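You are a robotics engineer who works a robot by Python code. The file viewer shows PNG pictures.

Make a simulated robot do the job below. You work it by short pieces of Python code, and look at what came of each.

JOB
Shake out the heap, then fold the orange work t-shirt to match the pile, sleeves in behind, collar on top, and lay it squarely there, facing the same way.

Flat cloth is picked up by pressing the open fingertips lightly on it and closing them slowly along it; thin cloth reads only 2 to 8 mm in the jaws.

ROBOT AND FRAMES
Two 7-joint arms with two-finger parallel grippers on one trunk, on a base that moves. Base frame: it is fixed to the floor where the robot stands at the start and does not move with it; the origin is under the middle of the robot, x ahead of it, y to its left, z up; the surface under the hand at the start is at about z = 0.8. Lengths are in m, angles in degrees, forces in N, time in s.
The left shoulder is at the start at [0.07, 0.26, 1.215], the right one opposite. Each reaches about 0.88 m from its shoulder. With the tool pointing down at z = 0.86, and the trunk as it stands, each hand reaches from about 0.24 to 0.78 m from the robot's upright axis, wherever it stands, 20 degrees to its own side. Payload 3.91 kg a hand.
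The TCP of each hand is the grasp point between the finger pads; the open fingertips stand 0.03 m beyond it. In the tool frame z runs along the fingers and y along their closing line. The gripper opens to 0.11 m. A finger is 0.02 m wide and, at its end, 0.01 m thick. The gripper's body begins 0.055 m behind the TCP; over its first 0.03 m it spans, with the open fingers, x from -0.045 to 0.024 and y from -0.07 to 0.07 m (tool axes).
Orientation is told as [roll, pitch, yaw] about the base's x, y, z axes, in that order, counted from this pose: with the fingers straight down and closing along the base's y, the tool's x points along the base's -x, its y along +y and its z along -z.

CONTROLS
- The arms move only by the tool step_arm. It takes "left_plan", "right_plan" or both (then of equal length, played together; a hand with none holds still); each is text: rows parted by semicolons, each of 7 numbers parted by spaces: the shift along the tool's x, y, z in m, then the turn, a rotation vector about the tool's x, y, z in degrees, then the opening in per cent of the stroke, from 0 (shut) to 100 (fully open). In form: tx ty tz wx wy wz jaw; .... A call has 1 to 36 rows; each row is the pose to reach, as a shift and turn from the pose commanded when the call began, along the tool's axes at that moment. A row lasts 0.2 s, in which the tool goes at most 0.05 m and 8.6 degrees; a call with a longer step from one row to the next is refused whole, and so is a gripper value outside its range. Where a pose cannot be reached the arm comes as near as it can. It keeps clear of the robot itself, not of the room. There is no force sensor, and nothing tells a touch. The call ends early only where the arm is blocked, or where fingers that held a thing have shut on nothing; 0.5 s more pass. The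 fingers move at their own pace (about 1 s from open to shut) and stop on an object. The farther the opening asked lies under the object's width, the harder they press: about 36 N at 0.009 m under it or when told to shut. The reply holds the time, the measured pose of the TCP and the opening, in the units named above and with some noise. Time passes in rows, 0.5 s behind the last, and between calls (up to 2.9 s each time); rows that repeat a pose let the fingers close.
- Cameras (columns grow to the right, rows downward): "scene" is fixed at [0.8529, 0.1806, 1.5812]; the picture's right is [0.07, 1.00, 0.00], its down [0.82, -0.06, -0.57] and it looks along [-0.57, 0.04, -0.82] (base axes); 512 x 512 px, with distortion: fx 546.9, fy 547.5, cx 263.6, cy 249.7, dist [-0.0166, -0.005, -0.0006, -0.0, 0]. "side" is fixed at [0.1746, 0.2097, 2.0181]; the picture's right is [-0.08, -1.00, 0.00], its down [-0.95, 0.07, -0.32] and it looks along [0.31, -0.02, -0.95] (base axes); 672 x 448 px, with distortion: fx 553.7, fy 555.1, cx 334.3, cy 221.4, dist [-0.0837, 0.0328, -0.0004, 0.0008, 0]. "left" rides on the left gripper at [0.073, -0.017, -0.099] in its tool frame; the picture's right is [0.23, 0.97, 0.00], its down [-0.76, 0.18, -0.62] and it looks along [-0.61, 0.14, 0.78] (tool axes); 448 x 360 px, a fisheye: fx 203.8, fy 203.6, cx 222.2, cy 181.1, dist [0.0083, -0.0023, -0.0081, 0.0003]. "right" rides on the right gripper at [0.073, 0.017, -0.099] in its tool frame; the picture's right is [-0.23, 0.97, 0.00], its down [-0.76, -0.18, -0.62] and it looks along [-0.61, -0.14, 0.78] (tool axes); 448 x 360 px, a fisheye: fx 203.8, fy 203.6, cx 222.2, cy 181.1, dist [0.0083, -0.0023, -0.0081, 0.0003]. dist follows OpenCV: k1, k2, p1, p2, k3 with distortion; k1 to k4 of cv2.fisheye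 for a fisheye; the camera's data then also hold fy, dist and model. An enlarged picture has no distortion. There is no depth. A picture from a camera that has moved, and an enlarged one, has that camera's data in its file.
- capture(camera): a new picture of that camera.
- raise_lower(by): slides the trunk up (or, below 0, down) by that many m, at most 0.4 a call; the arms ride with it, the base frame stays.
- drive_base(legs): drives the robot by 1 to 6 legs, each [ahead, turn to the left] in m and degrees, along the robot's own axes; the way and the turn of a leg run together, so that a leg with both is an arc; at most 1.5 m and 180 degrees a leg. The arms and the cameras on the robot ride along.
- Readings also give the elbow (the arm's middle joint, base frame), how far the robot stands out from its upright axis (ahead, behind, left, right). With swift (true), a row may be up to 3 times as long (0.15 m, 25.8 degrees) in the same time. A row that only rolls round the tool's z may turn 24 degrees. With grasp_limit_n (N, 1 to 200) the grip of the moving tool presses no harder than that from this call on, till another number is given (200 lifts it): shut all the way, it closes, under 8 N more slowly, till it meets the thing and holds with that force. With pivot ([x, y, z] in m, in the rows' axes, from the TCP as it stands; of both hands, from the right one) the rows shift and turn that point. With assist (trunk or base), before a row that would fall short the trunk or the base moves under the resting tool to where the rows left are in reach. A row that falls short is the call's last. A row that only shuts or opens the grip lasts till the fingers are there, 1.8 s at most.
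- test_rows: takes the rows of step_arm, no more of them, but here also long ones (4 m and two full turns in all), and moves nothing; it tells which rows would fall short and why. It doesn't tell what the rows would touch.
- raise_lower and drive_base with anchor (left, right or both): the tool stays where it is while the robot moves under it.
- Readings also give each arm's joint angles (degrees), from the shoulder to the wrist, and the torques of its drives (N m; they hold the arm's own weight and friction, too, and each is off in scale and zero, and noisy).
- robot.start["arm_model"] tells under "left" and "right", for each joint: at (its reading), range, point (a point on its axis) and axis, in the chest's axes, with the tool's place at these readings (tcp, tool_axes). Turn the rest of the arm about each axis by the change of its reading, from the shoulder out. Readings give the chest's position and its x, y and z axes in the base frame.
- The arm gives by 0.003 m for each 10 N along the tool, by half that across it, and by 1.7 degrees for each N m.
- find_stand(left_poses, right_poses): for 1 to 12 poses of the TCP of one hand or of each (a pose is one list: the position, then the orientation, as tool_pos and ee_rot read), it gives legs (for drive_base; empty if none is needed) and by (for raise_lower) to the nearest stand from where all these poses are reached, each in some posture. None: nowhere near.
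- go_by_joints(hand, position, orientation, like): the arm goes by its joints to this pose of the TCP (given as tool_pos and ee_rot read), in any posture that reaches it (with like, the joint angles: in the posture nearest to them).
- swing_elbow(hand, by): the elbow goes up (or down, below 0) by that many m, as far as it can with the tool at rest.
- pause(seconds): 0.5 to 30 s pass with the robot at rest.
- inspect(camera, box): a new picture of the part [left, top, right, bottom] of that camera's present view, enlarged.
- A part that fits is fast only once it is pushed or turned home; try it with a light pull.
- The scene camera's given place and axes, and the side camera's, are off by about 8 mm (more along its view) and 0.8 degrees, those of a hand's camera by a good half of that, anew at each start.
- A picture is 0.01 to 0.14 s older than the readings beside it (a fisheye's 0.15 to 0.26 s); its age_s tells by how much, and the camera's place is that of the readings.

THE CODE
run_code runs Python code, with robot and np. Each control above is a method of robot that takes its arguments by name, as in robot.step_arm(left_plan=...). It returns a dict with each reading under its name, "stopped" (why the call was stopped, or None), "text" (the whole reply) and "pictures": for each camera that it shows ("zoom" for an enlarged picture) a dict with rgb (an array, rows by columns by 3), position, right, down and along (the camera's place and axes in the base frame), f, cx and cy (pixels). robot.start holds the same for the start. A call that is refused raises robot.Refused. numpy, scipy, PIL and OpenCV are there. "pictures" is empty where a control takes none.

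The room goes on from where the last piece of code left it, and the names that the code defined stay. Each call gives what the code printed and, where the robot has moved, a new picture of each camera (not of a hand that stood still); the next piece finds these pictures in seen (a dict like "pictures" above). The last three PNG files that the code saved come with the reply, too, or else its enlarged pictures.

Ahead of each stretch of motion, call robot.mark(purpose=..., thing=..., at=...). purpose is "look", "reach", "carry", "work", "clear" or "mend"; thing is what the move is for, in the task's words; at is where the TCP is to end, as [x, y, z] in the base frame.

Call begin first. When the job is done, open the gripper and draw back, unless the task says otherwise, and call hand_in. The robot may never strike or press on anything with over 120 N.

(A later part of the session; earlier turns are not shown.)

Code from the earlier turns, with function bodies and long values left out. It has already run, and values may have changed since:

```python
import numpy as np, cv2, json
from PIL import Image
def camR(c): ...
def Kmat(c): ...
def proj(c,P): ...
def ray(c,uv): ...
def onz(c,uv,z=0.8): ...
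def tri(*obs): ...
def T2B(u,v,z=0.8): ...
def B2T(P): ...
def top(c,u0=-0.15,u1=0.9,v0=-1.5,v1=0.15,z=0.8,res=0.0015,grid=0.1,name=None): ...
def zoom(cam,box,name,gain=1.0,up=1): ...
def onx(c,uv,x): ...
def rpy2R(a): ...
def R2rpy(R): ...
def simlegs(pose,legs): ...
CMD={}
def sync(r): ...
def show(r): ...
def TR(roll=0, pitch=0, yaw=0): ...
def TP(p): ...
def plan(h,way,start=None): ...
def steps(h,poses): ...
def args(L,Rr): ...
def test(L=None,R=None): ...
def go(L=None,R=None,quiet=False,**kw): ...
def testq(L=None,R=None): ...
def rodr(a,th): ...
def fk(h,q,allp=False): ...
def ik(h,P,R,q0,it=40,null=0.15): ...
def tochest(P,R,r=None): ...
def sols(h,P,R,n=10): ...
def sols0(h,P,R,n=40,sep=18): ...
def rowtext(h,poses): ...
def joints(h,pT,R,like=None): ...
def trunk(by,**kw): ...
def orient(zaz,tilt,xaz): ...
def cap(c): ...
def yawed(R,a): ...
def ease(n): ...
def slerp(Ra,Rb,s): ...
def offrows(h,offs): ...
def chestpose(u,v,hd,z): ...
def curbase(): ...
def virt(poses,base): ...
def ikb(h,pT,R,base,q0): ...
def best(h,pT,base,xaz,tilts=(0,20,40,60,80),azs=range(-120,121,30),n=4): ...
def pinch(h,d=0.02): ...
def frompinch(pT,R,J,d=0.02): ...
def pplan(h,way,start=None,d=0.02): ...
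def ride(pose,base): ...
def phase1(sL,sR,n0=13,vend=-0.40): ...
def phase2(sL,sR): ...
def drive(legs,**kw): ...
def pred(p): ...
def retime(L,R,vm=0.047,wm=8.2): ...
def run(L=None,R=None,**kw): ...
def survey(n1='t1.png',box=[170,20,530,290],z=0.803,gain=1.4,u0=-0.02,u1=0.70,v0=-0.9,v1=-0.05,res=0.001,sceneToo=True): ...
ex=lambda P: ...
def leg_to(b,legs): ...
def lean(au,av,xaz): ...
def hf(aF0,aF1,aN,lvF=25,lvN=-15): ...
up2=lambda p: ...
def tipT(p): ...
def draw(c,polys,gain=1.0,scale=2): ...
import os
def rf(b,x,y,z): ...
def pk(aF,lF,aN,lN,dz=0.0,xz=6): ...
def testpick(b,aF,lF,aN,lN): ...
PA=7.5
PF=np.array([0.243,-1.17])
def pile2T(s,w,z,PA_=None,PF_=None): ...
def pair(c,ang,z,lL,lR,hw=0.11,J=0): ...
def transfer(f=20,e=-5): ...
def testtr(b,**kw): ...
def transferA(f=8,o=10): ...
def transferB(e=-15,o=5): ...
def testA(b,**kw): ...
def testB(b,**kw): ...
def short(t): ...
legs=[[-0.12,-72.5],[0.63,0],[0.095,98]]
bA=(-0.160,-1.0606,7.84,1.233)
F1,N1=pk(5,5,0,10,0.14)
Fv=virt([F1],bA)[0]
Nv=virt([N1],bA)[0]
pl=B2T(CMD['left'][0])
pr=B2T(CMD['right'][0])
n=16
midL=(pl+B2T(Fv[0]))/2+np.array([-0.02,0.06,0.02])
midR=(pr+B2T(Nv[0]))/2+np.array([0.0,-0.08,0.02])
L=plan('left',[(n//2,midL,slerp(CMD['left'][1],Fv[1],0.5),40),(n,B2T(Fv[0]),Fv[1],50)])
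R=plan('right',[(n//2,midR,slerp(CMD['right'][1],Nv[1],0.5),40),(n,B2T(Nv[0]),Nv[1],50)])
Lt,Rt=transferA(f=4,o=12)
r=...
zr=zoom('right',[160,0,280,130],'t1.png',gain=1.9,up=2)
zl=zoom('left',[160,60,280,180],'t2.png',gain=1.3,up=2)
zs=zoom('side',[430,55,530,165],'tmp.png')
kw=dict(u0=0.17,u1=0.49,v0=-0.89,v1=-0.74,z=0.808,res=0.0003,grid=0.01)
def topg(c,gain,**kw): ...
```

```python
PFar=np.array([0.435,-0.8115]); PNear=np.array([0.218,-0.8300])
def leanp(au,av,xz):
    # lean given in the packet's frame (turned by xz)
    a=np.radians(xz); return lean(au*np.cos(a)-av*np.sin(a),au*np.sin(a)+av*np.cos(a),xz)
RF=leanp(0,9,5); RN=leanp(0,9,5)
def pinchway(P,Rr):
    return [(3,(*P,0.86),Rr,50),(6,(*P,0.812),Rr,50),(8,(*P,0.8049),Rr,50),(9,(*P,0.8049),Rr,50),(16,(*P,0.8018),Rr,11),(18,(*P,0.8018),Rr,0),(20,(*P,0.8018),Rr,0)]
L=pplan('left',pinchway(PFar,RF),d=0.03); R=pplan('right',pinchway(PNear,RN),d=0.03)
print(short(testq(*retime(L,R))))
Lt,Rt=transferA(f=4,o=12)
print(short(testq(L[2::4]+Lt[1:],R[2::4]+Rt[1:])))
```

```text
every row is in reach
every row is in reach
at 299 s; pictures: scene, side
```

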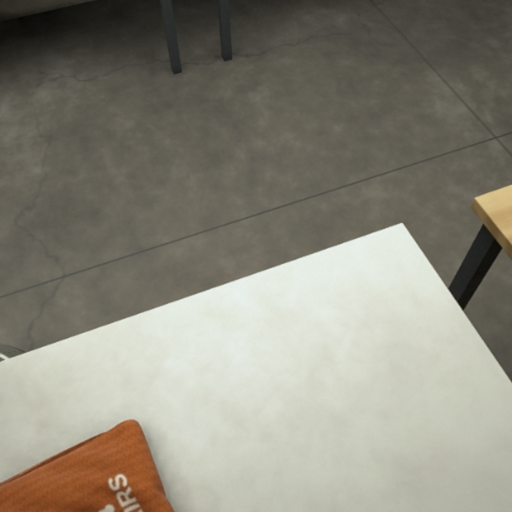

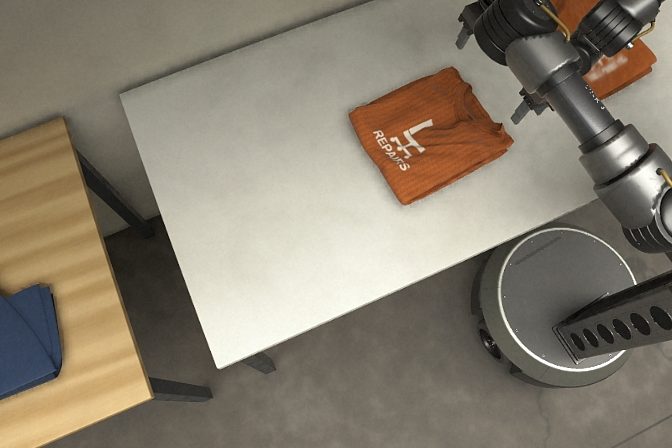

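```python
robot.mark(purpose='reach',thing='collar end of the folded orange work t-shirt',at=[float(x) for x in L[7][0]])
r=run(L[:8],R[:8])
zr=zoom('right',[130,50,310,200],'t1.png',gain=1.9,up=2)
zl=zoom('left',[140,60,320,210],'t2.png',gain=1.3,up=2)
```

```text
left meas-cmd (T) [-0.0001 -0.0003  0.0007]
right meas-cmd (T) [-0.0001 -0.0002  0.0012]
t 300.7 stopped None
left T [ 0.4353 -0.8165  0.8352] rpy(T) [  -9.     0.1 -175. ] w 0.0541 q [87.5, 2.4, -125.0, 53.2, -66.9, 12.7, -36.4] tq [23.79, -0.68, 6.14, -1.94, -0.1, -0.03, -0.02] elb [ 0.25 -0.76  1.2 ]
right T [ 0.2184 -0.8349  0.8357] rpy(T) [  -9.4    0.  -175. ] w 0.0557 q [84.0, -23.2, -113.6, 72.3, -58.8, -0.2, 7.9] tq [20.7, 1.89, 6.96, 1.77, -0.01, -0.03, 0.2] elb [ 0.24 -1.1   1.19]
base T [-0.1727 -1.0555] 5.8 chest z 1.2329
at 301 s; pictures: scene, right, left, side, t1.png, t2.png
```

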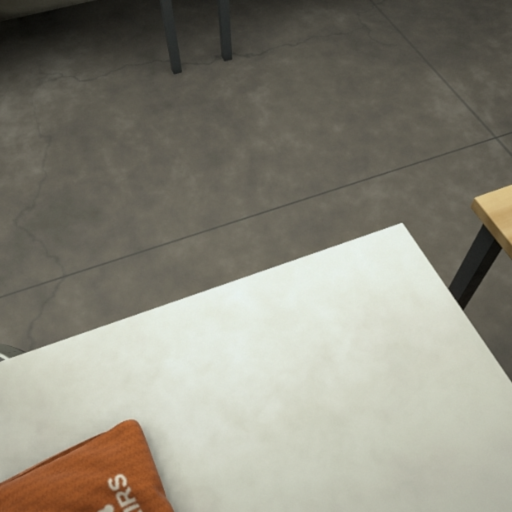

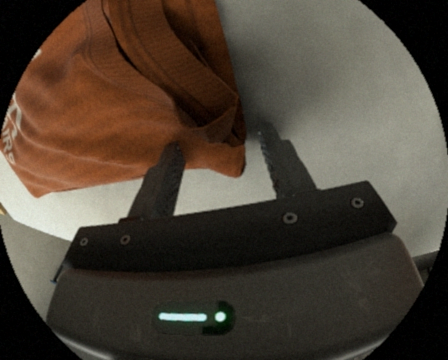

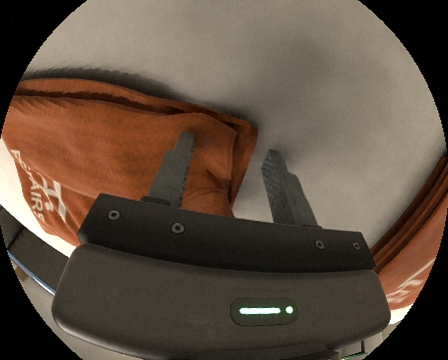

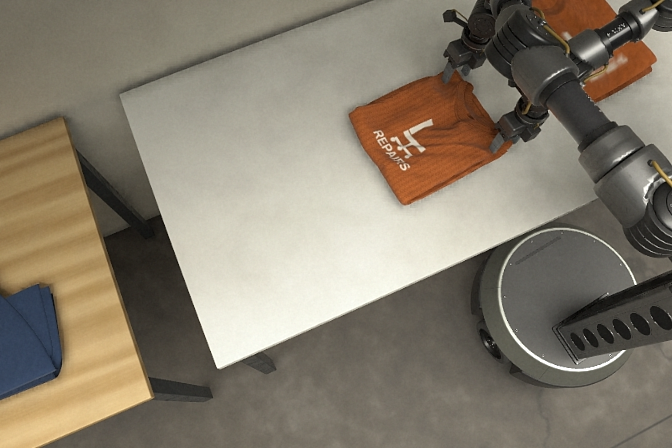

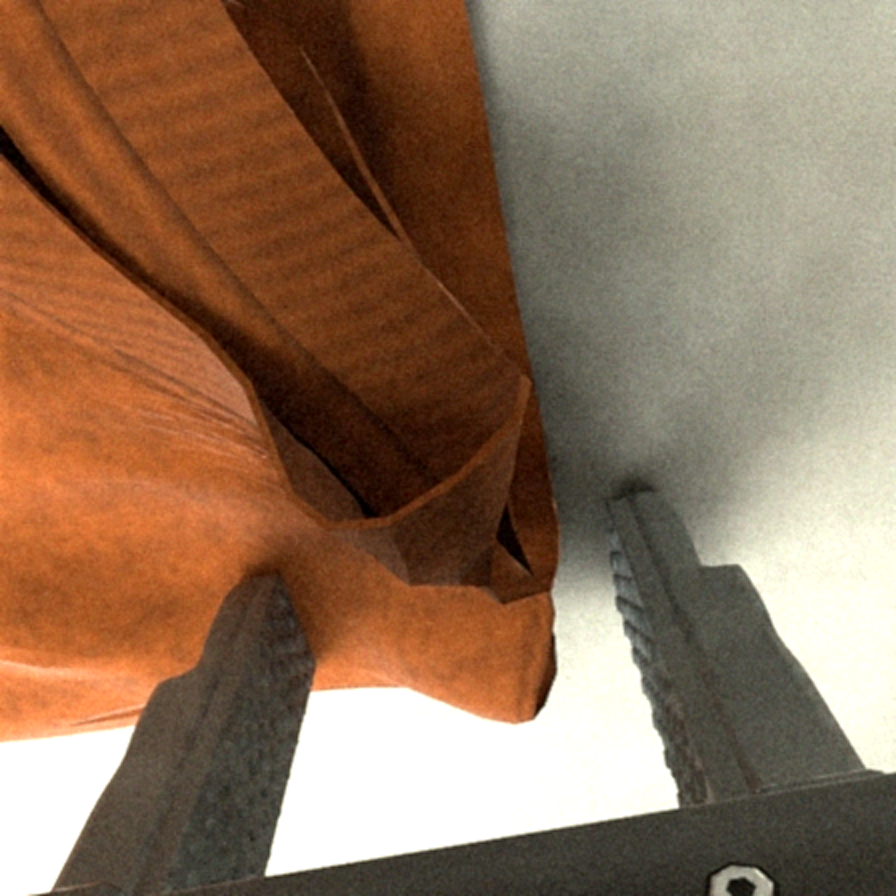

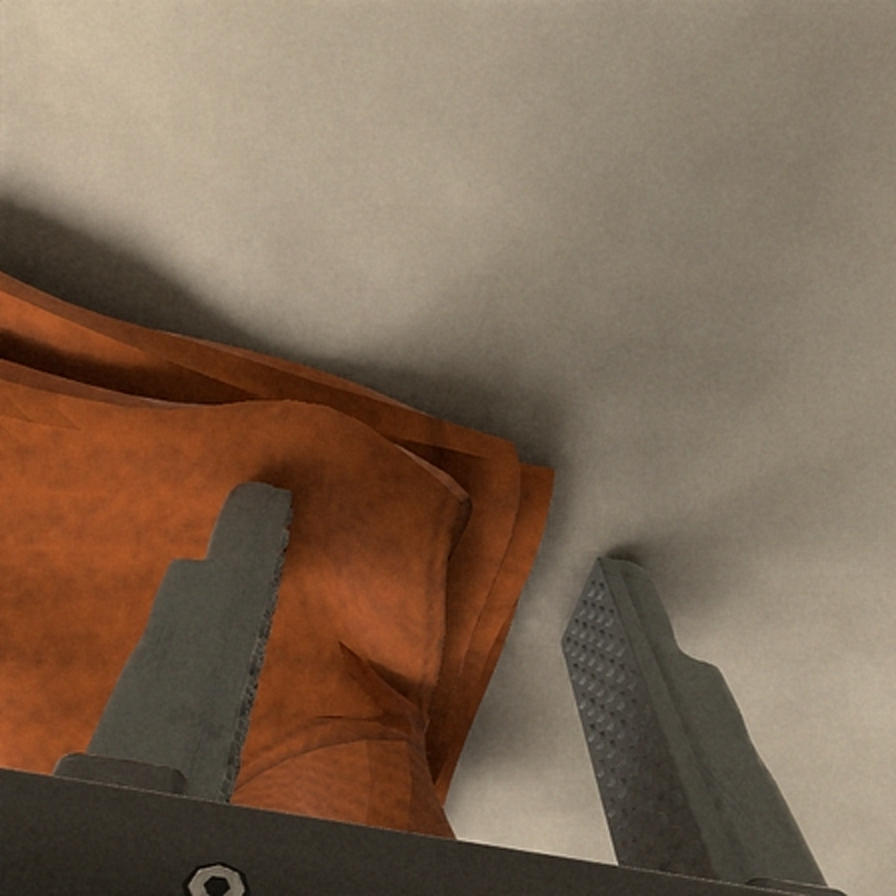

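```python
def closeway(P,Rr): return [(7,(*P,0.8016),Rr,12),(9,(*P,0.8016),Rr,0),(11,(*P,0.8016),Rr,0)]
L=pplan('left',closeway(PFar,RF),d=0.03); R=pplan('right',closeway(PNear,RN),d=0.03)
r=run(L,R)
zr=zoom('right',[130,50,310,200],'t1.png',gain=1.9,up=2)
zl=zoom('left',[140,60,320,210],'t2.png',gain=1.3,up=2)
```

```text
left meas-cmd (T) [-0.0004 -0.0001  0.0064]
right meas-cmd (T) [-0.0007  0.0007  0.0057]
t 310.5 stopped None
left T [ 0.435  -0.8162  0.8376] rpy(T) [  -9.5    0.1 -175.1] w 0.008 q [87.5, 2.0, -125.3, 52.5, -67.2, 12.9, -36.8] tq [18.62, -1.44, 5.91, -1.14, 1.19, 0.32, -0.03] elb [ 0.25 -0.76  1.2 ]
right T [ 0.2177 -0.8339  0.8369] rpy(T) [  -9.4    0.5 -174.9] w 0.0085 q [83.1, -23.1, -112.3, 71.7, -60.2, -1.6, 6.8] tq [16.36, 1.4, 4.26, 2.06, -0.99, 0.37, 0.21] elb [ 0.24 -1.1   1.18]
base T [-0.1727 -1.0555] 5.8 chest z 1.2338
at 311 s; pictures: scene, right, left, side, t1.png, t2.png
```

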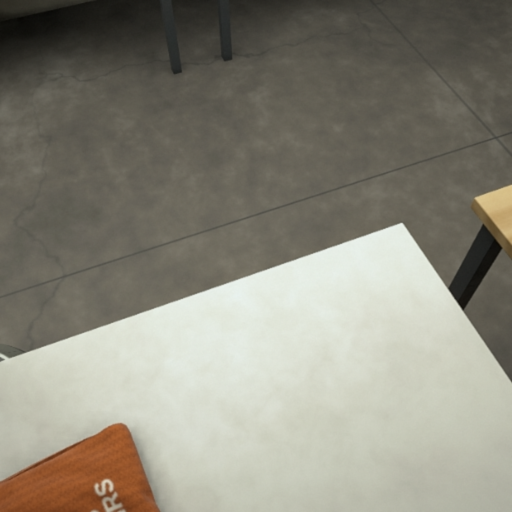

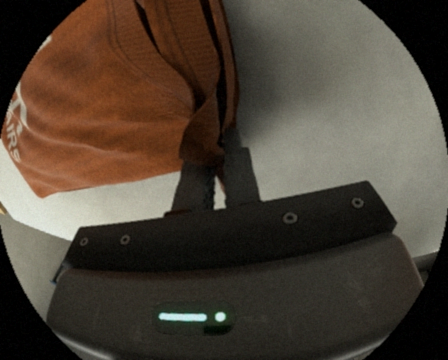

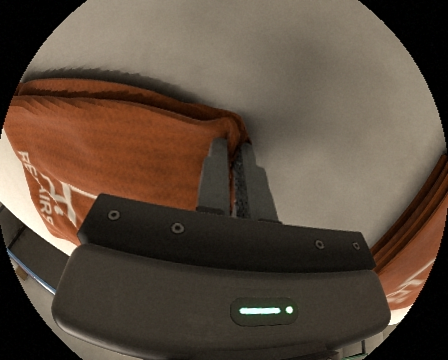

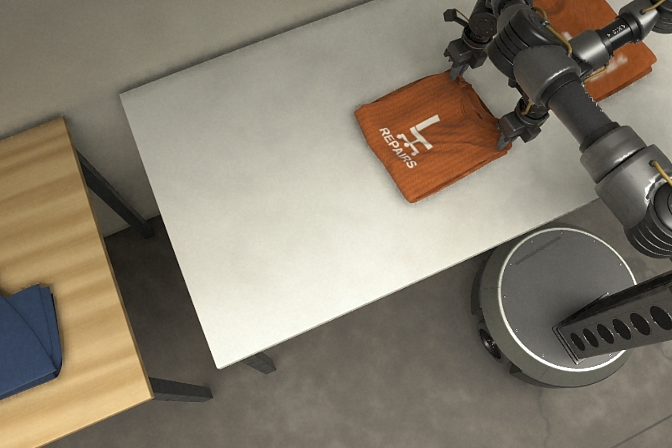

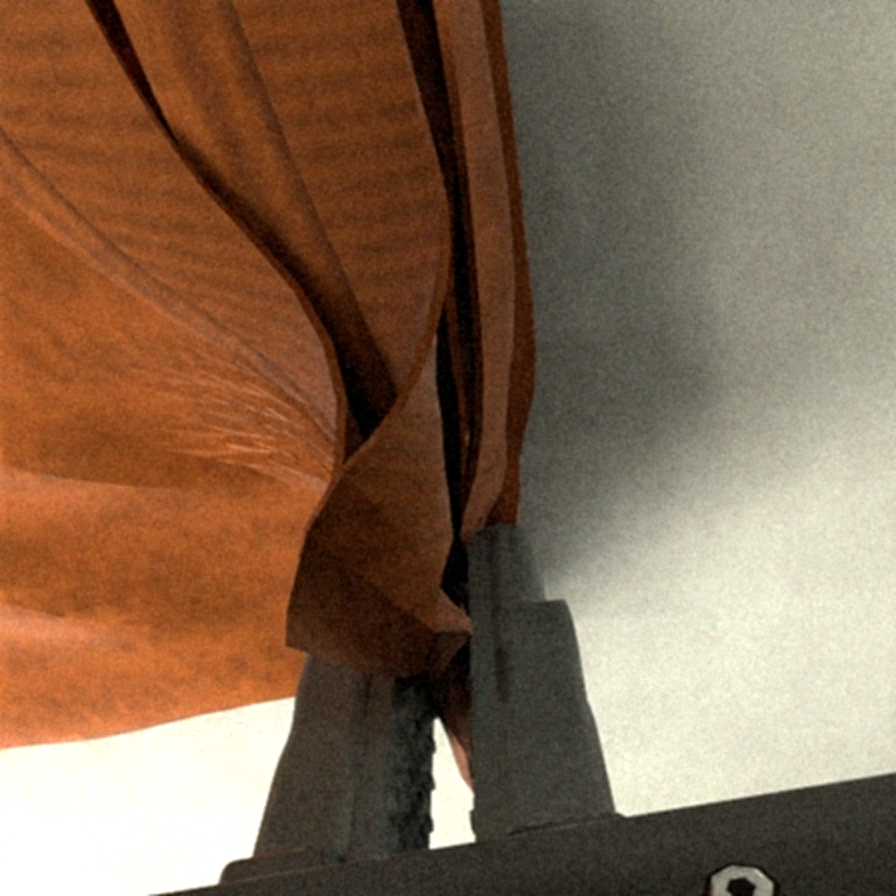

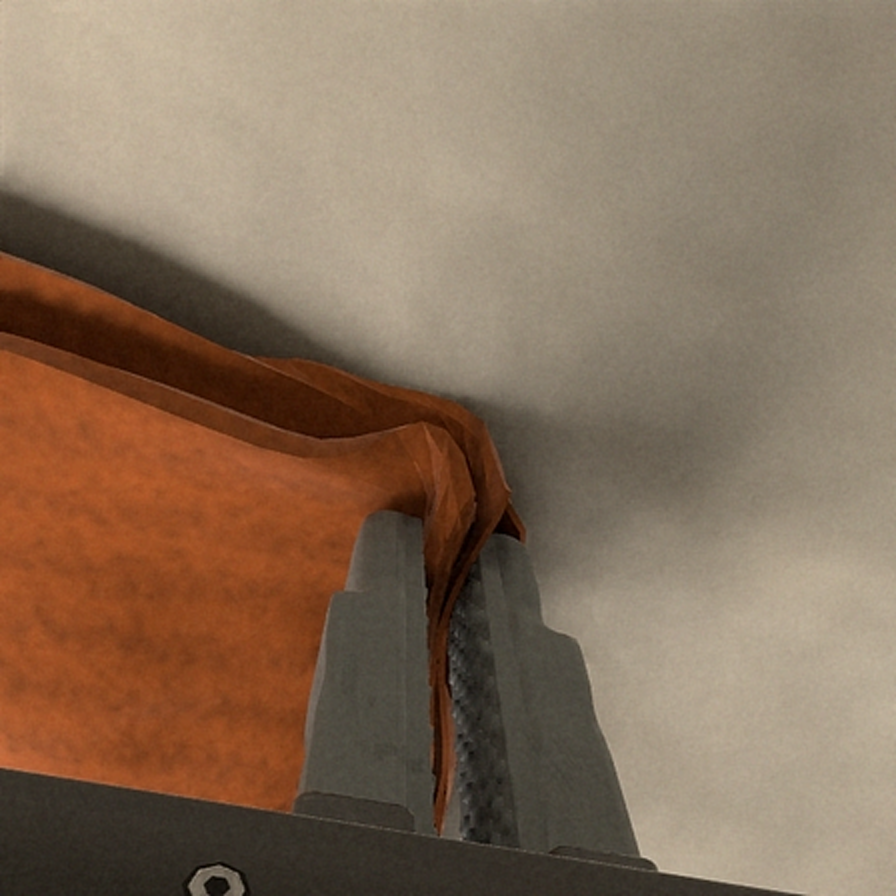

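```python
cen=(PFar+PNear)/2; hw=np.linalg.norm(PFar-PNear)/2; ang0=np.degrees(np.arctan2(*(PFar-PNear)[::-1])); print(cen,hw,ang0)
robot.mark(purpose='carry',thing='folded orange work t-shirt to the pile',at=[float(x) for x in TP(pile2T(0.29,0.11,0.89))])
L=pplan('left',[(2,(PFar[0],PFar[1],0.825),RF,0),(6,(PFar[0]+0.001,PFar[1],0.93),leanp(3,2,5),0)],d=0.03)
R=pplan('right',[(2,(PNear[0],PNear[1],0.825),RN,0),(6,(PNear[0]-0.001,PNear[1],0.93),leanp(0,10,5),0)],d=0.03)
r=run(L,R)
zr=zoom('right',[110,10,330,200],'t1.png',gain=1.9,up=2)
zl=zoom('left',[110,30,330,210],'t2.png',gain=1.3,up=2)
```

```text
[ 0.3265 -0.8207] 0.10889358337386092 4.872880413489013
left meas-cmd (T) [-0.0006  0.0008 -0.    ]
right meas-cmd (T) [-0.0012  0.0008 -0.0005]
t 313.0 stopped None
left T [ 0.4339 -0.8119  0.9599] rpy(T) [  -2.1    3.  -175.1] w 0.0062 q [101.0, 13.0, -117.0, 72.2, -70.0, 13.9, -31.3] tq [24.88, -0.05, 8.3, -2.35, 0.24, 0.05, -0.07] elb [ 0.23 -0.69  1.29]
right T [ 0.2163 -0.8344  0.959 ] rpy(T) [  -9.8    0.  -175. ] w 0.0071 q [95.7, -20.2, -99.8, 81.7, -69.6, 4.6, 14.0] tq [22.18, 3.26, 9.89, 0.86, 0.4, 0.2, 0.2] elb [ 0.25 -1.11  1.26]
base T [-0.1727 -1.0555] 5.8 chest z 1.2332
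at 313 s; pictures: scene, right, left, side, t1.png, t2.png
```

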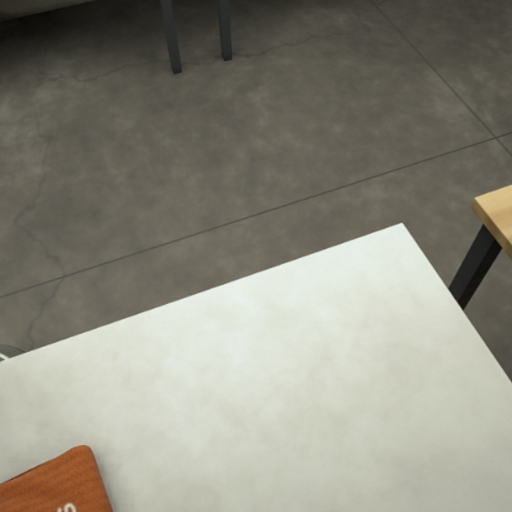

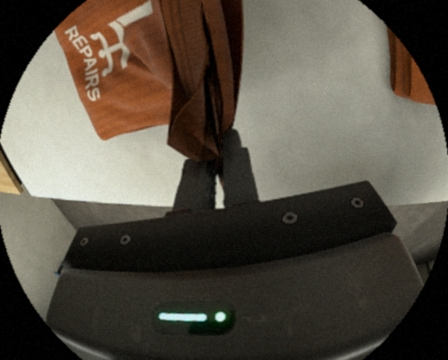

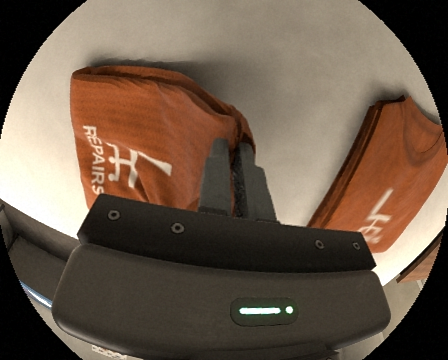

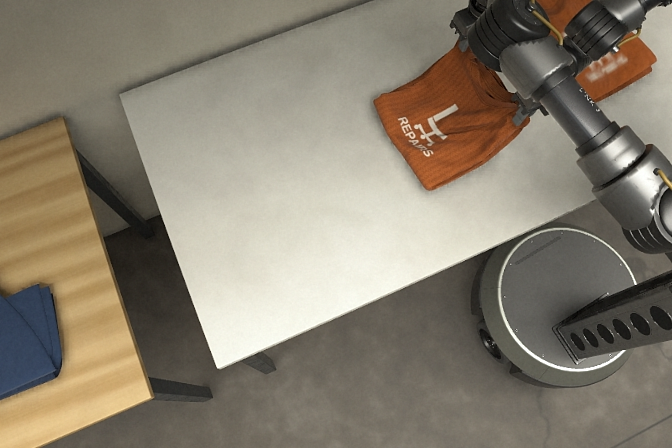

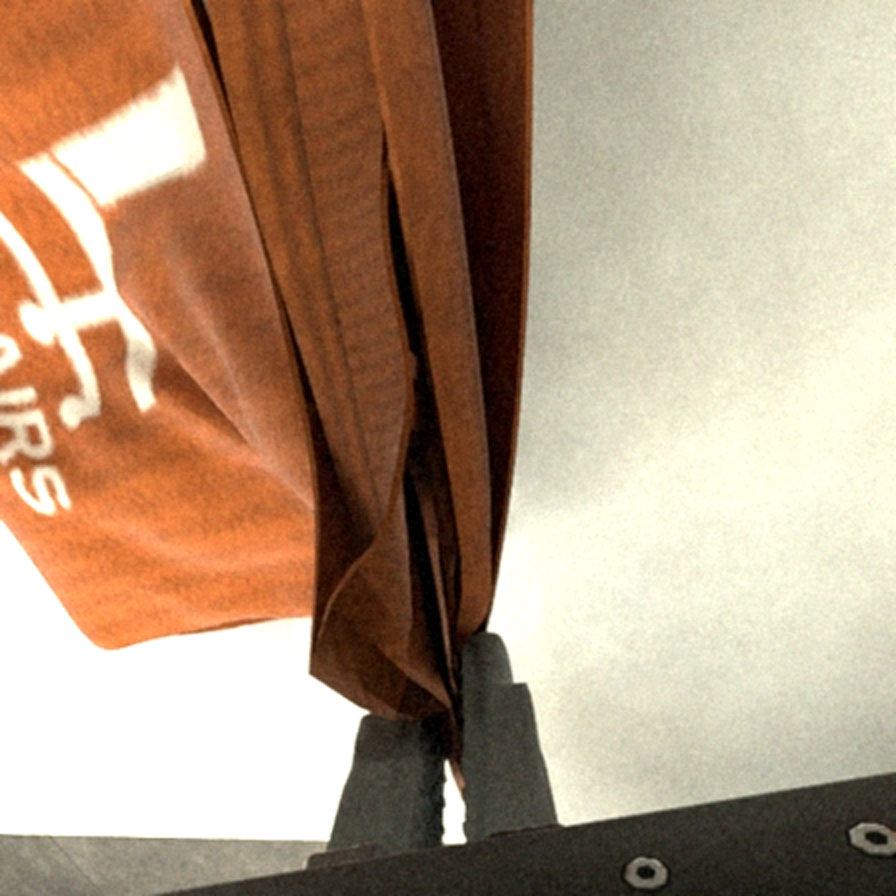

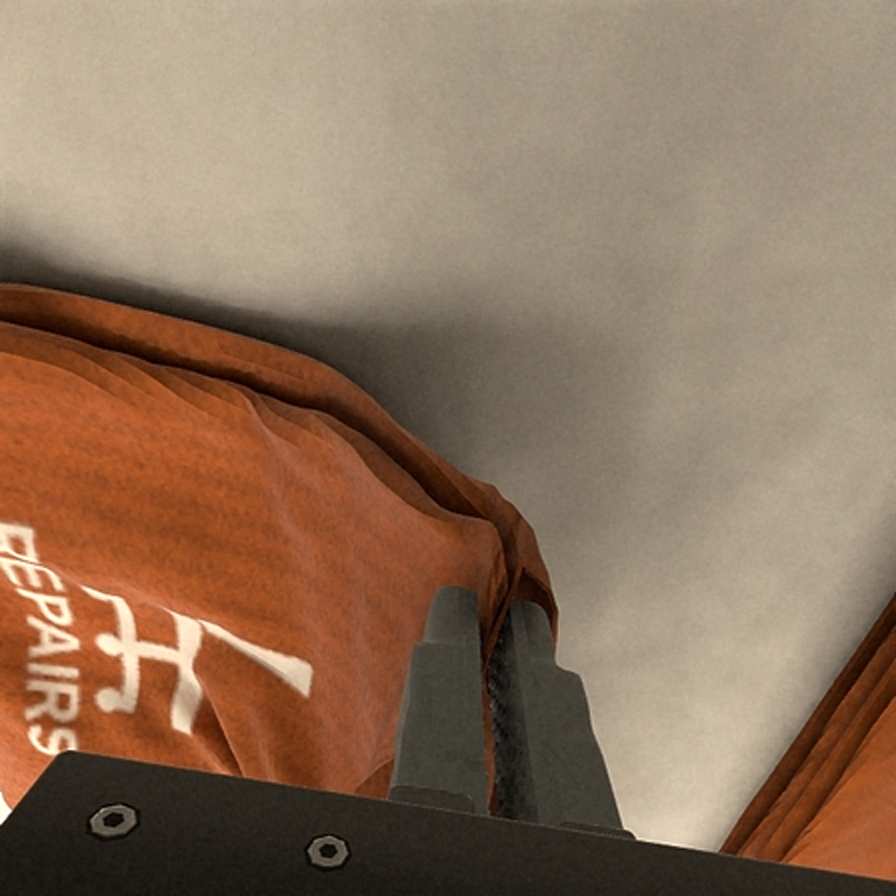

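```python
clA=cap('left')[0]; crA=cap('right')[0]
HW=0.1105
K=[(5,pair((0.3265,-0.822),5,1.07,(8,-6),(0,13),HW)),
   (9,pair((0.324,-0.85),12,1.16,(12,-12),(0,16),HW)),
   (18,pair((0.285,-1.0),55,1.18,(8,-12),(-2,12),HW)),
   (26,pair(pile2T(-0.025,0.02,0)[:2],93,1.175,(5,-9),(3,9),HW)),
   (29,pair(pile2T(-0.03,0,0)[:2],97.5,1.17,(5,-8),(3,8),HW))]
L=pplan('left',[(t,tipT(k[0]),k[0][1],0) for t,k in K],d=0.03); R=pplan('right',[(t,tipT(k[1]),k[1][1],0) for t,k in K],d=0.03)
d=[np.linalg.norm(tipT(a)-tipT(b)) for a,b in zip(L,R)]; print(np.round(d,3))
print(steps('left',L),steps('right',R))
print(short(testq(*retime(L,R))))
```

```text
[0.22  0.22  0.221 0.221 0.221 0.221 0.221 0.221 0.221 0.22  0.218 0.216
 0.215 0.214 0.215 0.216 0.219 0.221 0.222 0.22  0.219 0.218 0.218 0.219
 0.22  0.221 0.221 0.222 0.221]
(np.float64(0.03046180441827597), np.float64(4.843219505513489)) (np.float64(0.030407078352142264), np.float64(4.861201979314236))
every row is in reach
at 313 s; pictures: scene, side
```

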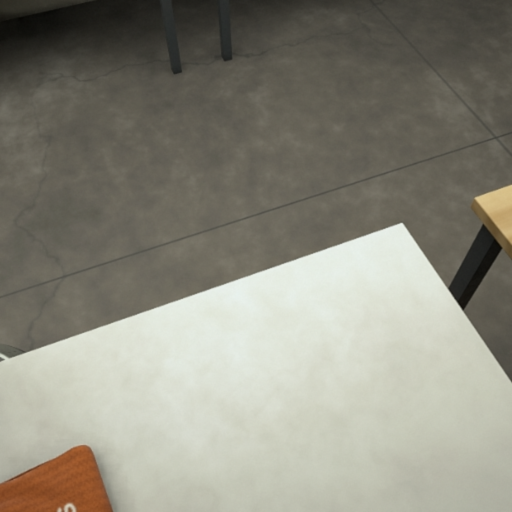

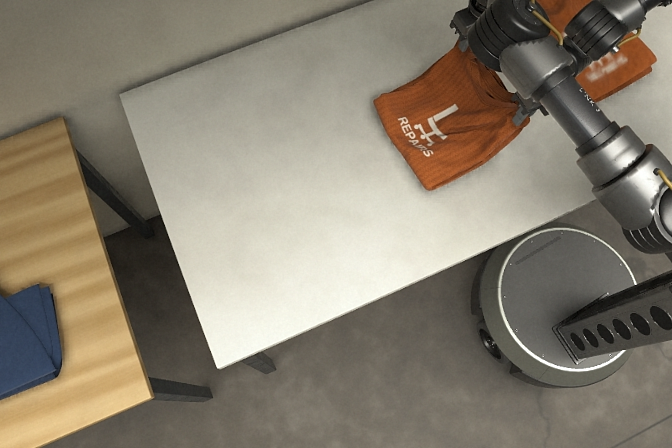

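```python
HW=0.1095
K=[(5,pair((0.3265,-0.822),5,1.07,(8,-6),(0,13),HW)),
   (9,pair((0.324,-0.85),12,1.16,(12,-12),(0,16),HW)),
   (14,pair((0.307,-0.928),35,1.18,(10,-12),(-1,14),HW)),
   (18,pair((0.285,-1.0),55,1.18,(8,-12),(-2,12),HW)),
   (26,pair(pile2T(-0.025,0.02,0)[:2],93,1.175,(5,-9),(3,9),HW)),
   (29,pair(pile2T(-0.03,0,0)[:2],97.5,1.17,(5,-8),(3,8),HW))]
L=pplan('left',[(t,tipT(k[0]),k[0][1],0) for t,k in K],d=0.03); R=pplan('right',[(t,tipT(k[1]),k[1][1],0) for t,k in K],d=0.03)
r=run(L,R)
```

```text
left meas-cmd (T) [-0.0002 -0.0005  0.0004]
right meas-cmd (T) [-0.0011  0.     -0.0001]
t 319.4 stopped None
left T [ 0.1962 -1.0616  1.2   ] rpy(T) [  4.1  -8.7 -82.8] w 0.0062 q [129.0, 1.3, -86.7, 112.5, -70.0, 29.3, 122.0] tq [14.59, 5.44, 8.23, -3.88, 0.4, 0.03, -0.02] elb [ 0.17 -0.78  1.47]
right T [ 0.2249 -1.2866  1.1996] rpy(T) [  3.8   7.4 -82.5] w 0.0071 q [144.5, 49.3, -108.5, 135.2, -72.8, 38.1, -92.2] tq [13.92, -2.42, 7.26, -1.5, 0.39, 0.05, 0.23] elb [ 0.12 -1.55  1.45]
base T [-0.1727 -1.0555] 5.8 chest z 1.2332
at 319 s; pictures: scene, right, left, side
```

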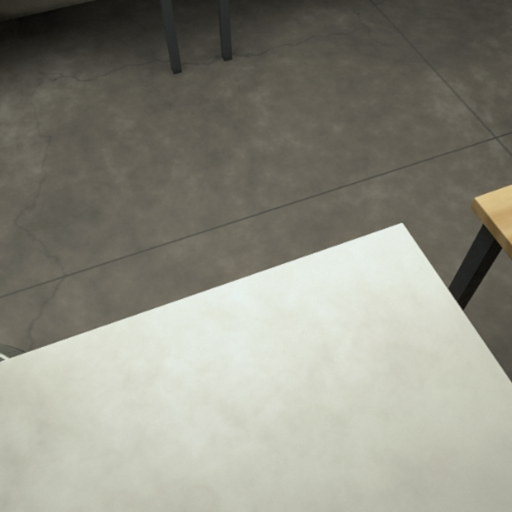

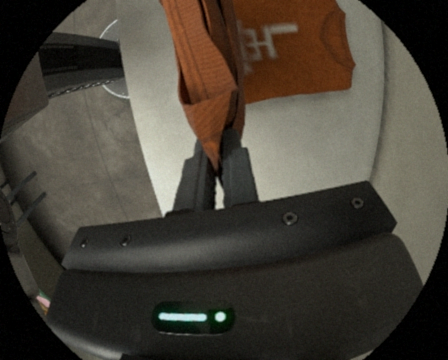

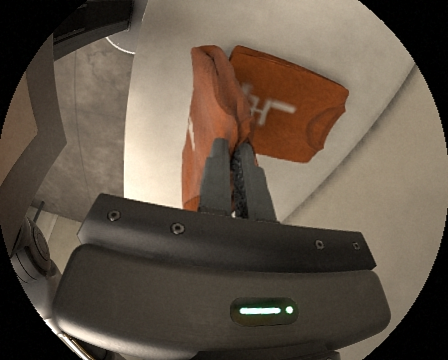

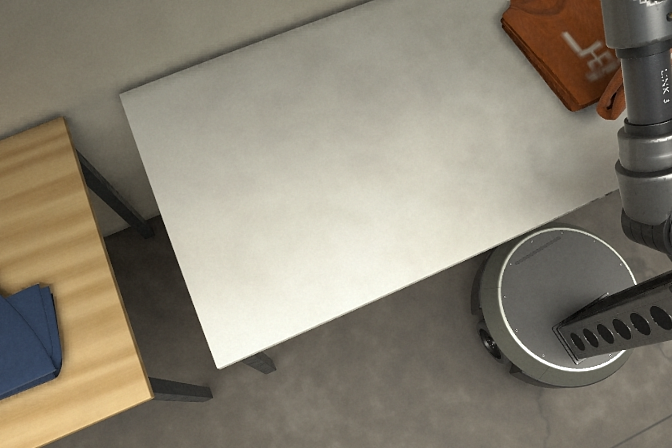

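```python
zl=zoom('left',[170,25,360,185],'t1.png',gain=1.3,up=2)
zr=zoom('right',[200,0,370,130],'tmp.png')
zs=zoom('side',[560,40,672,140],'t2.png',gain=1.5,up=1)
kw=dict(u0=0.15,u1=0.65,v0=-1.36,v1=-0.94,z=0.842,res=0.0006,grid=0.02)
def topg(c,gain,step=0.05,**kw):
    g=kw.pop('grid',None); im=np.clip(top(c,grid=None,**kw)*gain,0,255).astype(np.uint8); res=kw['res']
    for u in np.arange(np.ceil(kw['u0']/step)*step,kw['u1'],step):
        y=int(round((kw['u1']-u)/res)); cv2.putText(im,'%.2f'%u,(2,y-2),0,0.4,(0,0,255),1)
        for v in np.arange(np.ceil(kw['v0']/step)*step,kw['v1'],step):
            x=int(round((kw['v1']-v)/res)); cv2.drawMarker(im,(x,y),(0,255,255),cv2.MARKER_CROSS,5,1)
    for v in np.arange(np.ceil(kw['v0']/step)*step,kw['v1'],step):
        x=int(round((kw['v1']-v)/res)); cv2.putText(im,'%.2f'%v,(x-20,12),0,0.4,(0,0,255),1)
    return im
def outline(im,kw,col=(0,255,0)):
    pts=[pile2T(s,w,0)[:2] for s,w in [(0,0.135),(0.312,0.135),(0.344,0.074),(0.344,-0.074),(0.312,-0.135),(0,-0.135),(0,0.135)]]
    px=np.array([[(kw['v1']-p[1])/kw['res'],(kw['u1']-p[0])/kw['res']] for p in pts]).round().astype(np.int32)
    cv2.polylines(im,[px],False,col,1); return im
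Image.fromarray(np.hstack([outline(topg(zl,1.4,**kw),kw),outline(topg(zr,2.0,**kw),kw)])).save('t3.png'); os.remove('tmp.png')
```

```text
at 320 s; pictures: t1.png, t2.png, t3.png
```

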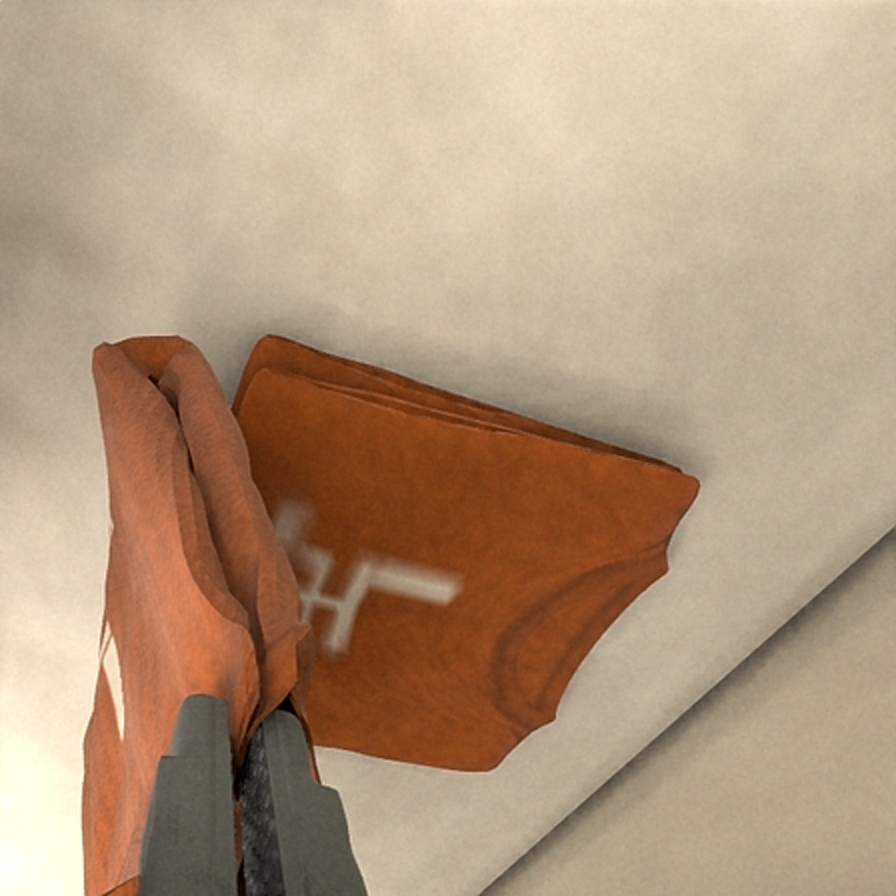

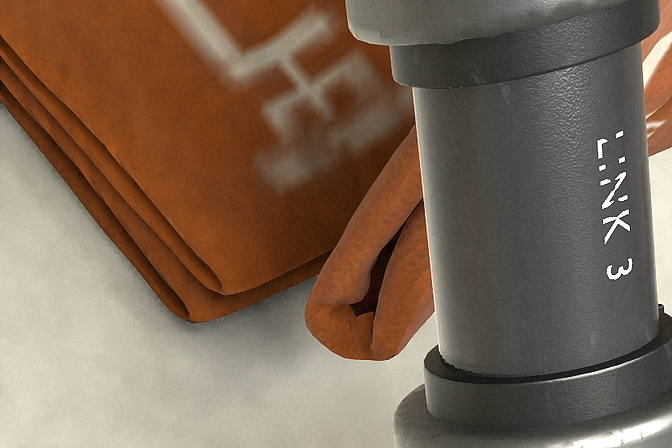

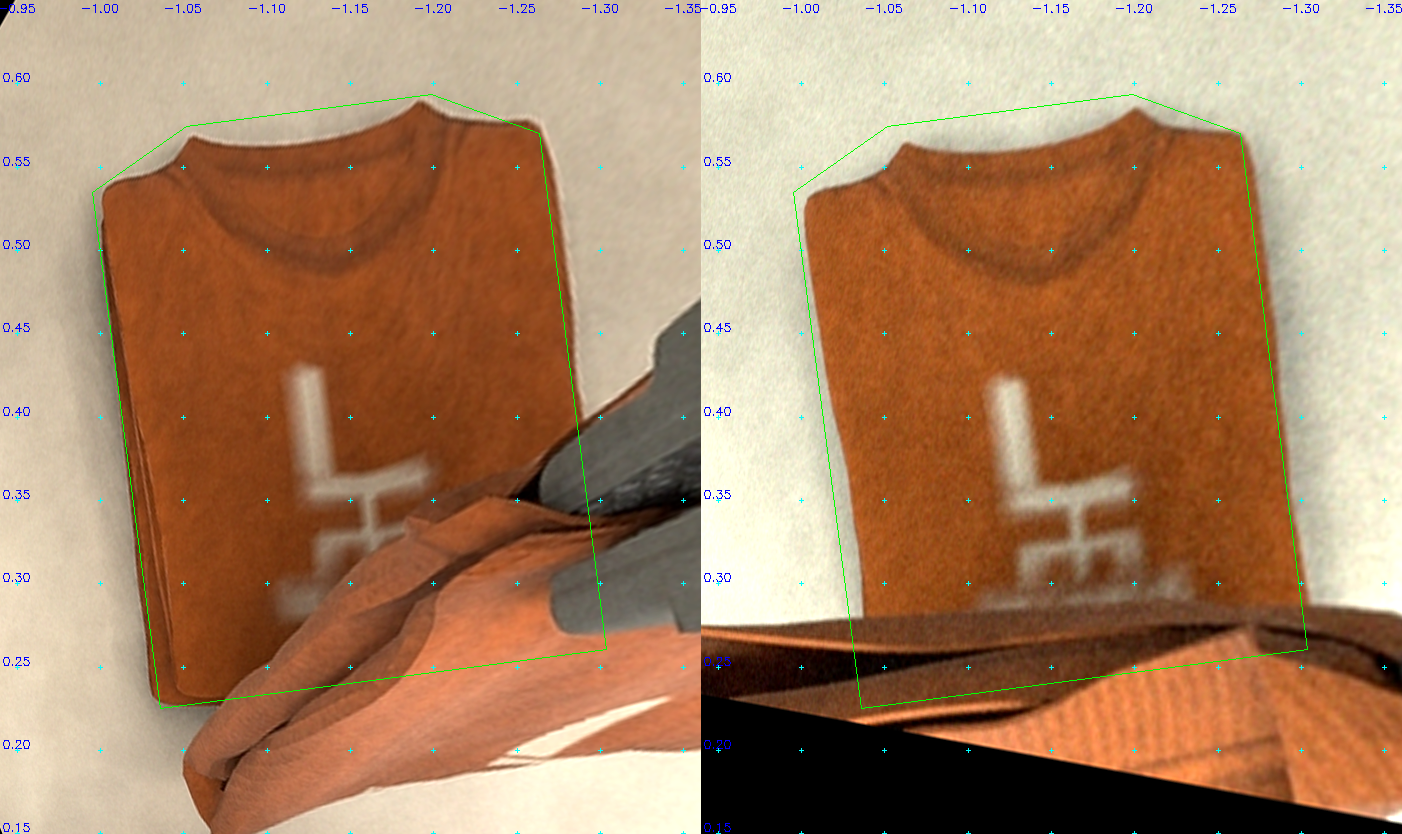

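```python
def T2pile(p):
    a=np.radians(PA); d=np.array(p[:2])-PF; return np.array([d[0]*np.cos(a)+d[1]*np.sin(a),-d[0]*np.sin(a)+d[1]*np.cos(a),p[2]])
PF=np.array([0.248,-1.175]); PA=8.0
print(zl['rgb'].shape,zs['rgb'].shape)
def tr(*a):
    o=tri(*a); P=o[0] if isinstance(o,tuple) else o
    return P,o
for a,b in [((180,337),(308,330)),((100,347),(385,358)),((142,338),(345,357)),((265,372),(222,293)),((270,337),(193,321))]:
    o=tri((zl,np.array(a)/2),(zs,np.array(b))); print(a,b,o)
```

```text
(448, 448, 3) (448, 672, 3)
(180, 337) (308, 330) (array([ 0.7812, -0.4685,  0.8651]), [0.003544788603783735, 0.003544788603783684])
(100, 347) (385, 358) (array([ 0.7507, -0.4949,  0.8836]), [0.002982517839181419, 0.0029825178391815733])
(142, 338) (345, 357) (array([ 0.7645, -0.4832,  0.8648]), [0.005609185936214001, 0.005609185936214084])
(265, 372) (222, 293) (array([ 0.8376, -0.4561,  0.8121]), [0.004147993994419463, 0.00414799399441947])
(270, 337) (193, 321) (array([ 0.8301, -0.4432,  0.7968]), [0.005276735503910038, 0.005276735503910005])
at 320 s; pictures: none, as the robot has not moved
```

```python
def pp(s,z,au,o,w=0.0,J=0,hw=None,dang=0):
    a=np.radians(PA)
    def l(au,av): return (au*np.cos(a)-av*np.sin(a),au*np.sin(a)+av*np.cos(a))
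    return pair(pile2T(s,w,0)[:2],PA+90+dang,z,l(au,-o),l(au,o),hw or HW,J)
def both(K):
    return pplan('left',[(t,tipT(k[0]),k[0][1],k[0][2]) for t,k in K],d=0.03),pplan('right',[(t,tipT(k[1]),k[1][1],k[1][2]) for t,k in K],d=0.03)
W0=0.0
K=[(4,pp(0.0,1.146,3,8,W0)),(7,pp(0.024,1.122,2,8,W0)),(10,pp(0.056,1.095,1,8,W0)),(14,pp(0.12,1.04,0,8,W0)),(19,pp(0.185,0.985,-3,8,W0))]
L,R=both(K)
print(short(testq(*retime(L,R))))
bB=leg_to(curbase(),[[0.145,-6]]); print(bB)
for e in (-15,-20,-25):
    K2=[pp(0.185,0.985,-3,8),pp(0.24,0.92,e/2,6),pp(0.28,0.858,e,4),pp(0.30,0.865,e,4),pp(0.33,0.90,e/2,4)]
    print(e,short(testq(virt([k[0] for k in K2],bB),virt([k[1] for k in K2],bB))))
```

```text
every row is in reach
(np.float64(-0.02618499397840368), np.float64(-1.0458227028445628), np.float64(-0.041711029355424145), np.float64(1.2332))
-15 every row is in reach
-20 every row is in reach
-25 right: row 4 (row 4: joint 3 at its end ; short by 0.014 m and 0.0 degrees
at 320 s; pictures: scene, side
```

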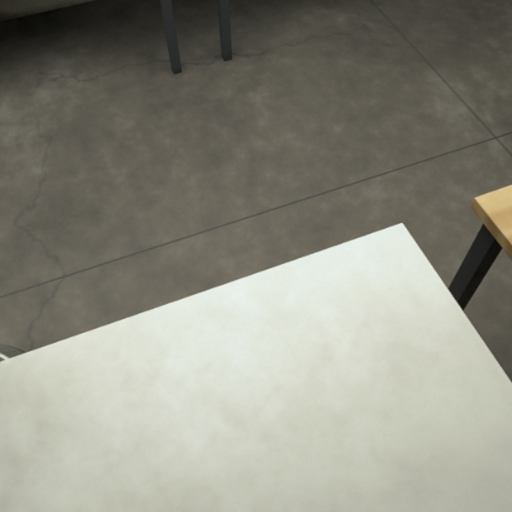

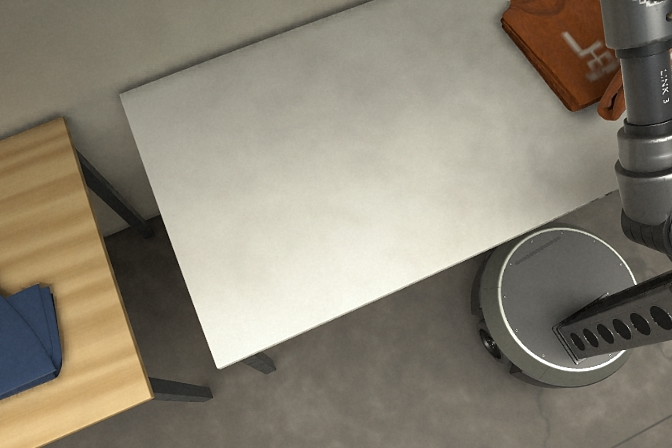

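```python
r=run(L[:14],R[:14])
zl=zoom('left',[110,20,300,200],'t1.png',gain=1.3,up=2)
zs=zoom('side',[500,10,672,140],'t2.png',gain=1.5,up=1)
cr=cap('right')[0]; cl=cap('left')[0]
kw=dict(u0=0.15,u1=0.65,v0=-1.36,v1=-0.94,z=0.85,res=0.0006)
Image.fromarray(np.hstack([outline(topg(cl,1.4,**kw),kw),outline(topg(cr,2.0,**kw),kw)])).save('t3.png')
```

```text
left meas-cmd (T) [ 0.0007 -0.0002 -0.0004]
right meas-cmd (T) [ 0.0003  0.0002 -0.0001]
t 324.3 stopped None
left T [ 0.3517 -1.0459  1.0693] rpy(T) [  0.   -7.9 -82.1] w 0.0062 q [113.6, -3.4, -108.0, 83.8, -64.4, 25.3, 92.9] tq [20.63, 3.59, 8.65, -2.83, 0.43, 0.11, 0.01] elb [ 0.22 -0.8   1.37]
right T [ 0.3829 -1.2706  1.0696] rpy(T) [  0.3   7.9 -82. ] w 0.0071 q [121.6, 37.2, -122.5, 103.7, -64.5, 24.6, -116.3] tq [23.61, -0.04, 9.23, 0.14, 0.24, 0.28, 0.08] elb [ 0.22 -1.48  1.38]
base T [-0.1727 -1.0555] 5.8 chest z 1.2327
at 325 s; pictures: scene, right, left, side, t1.png, t2.png, t3.png
```

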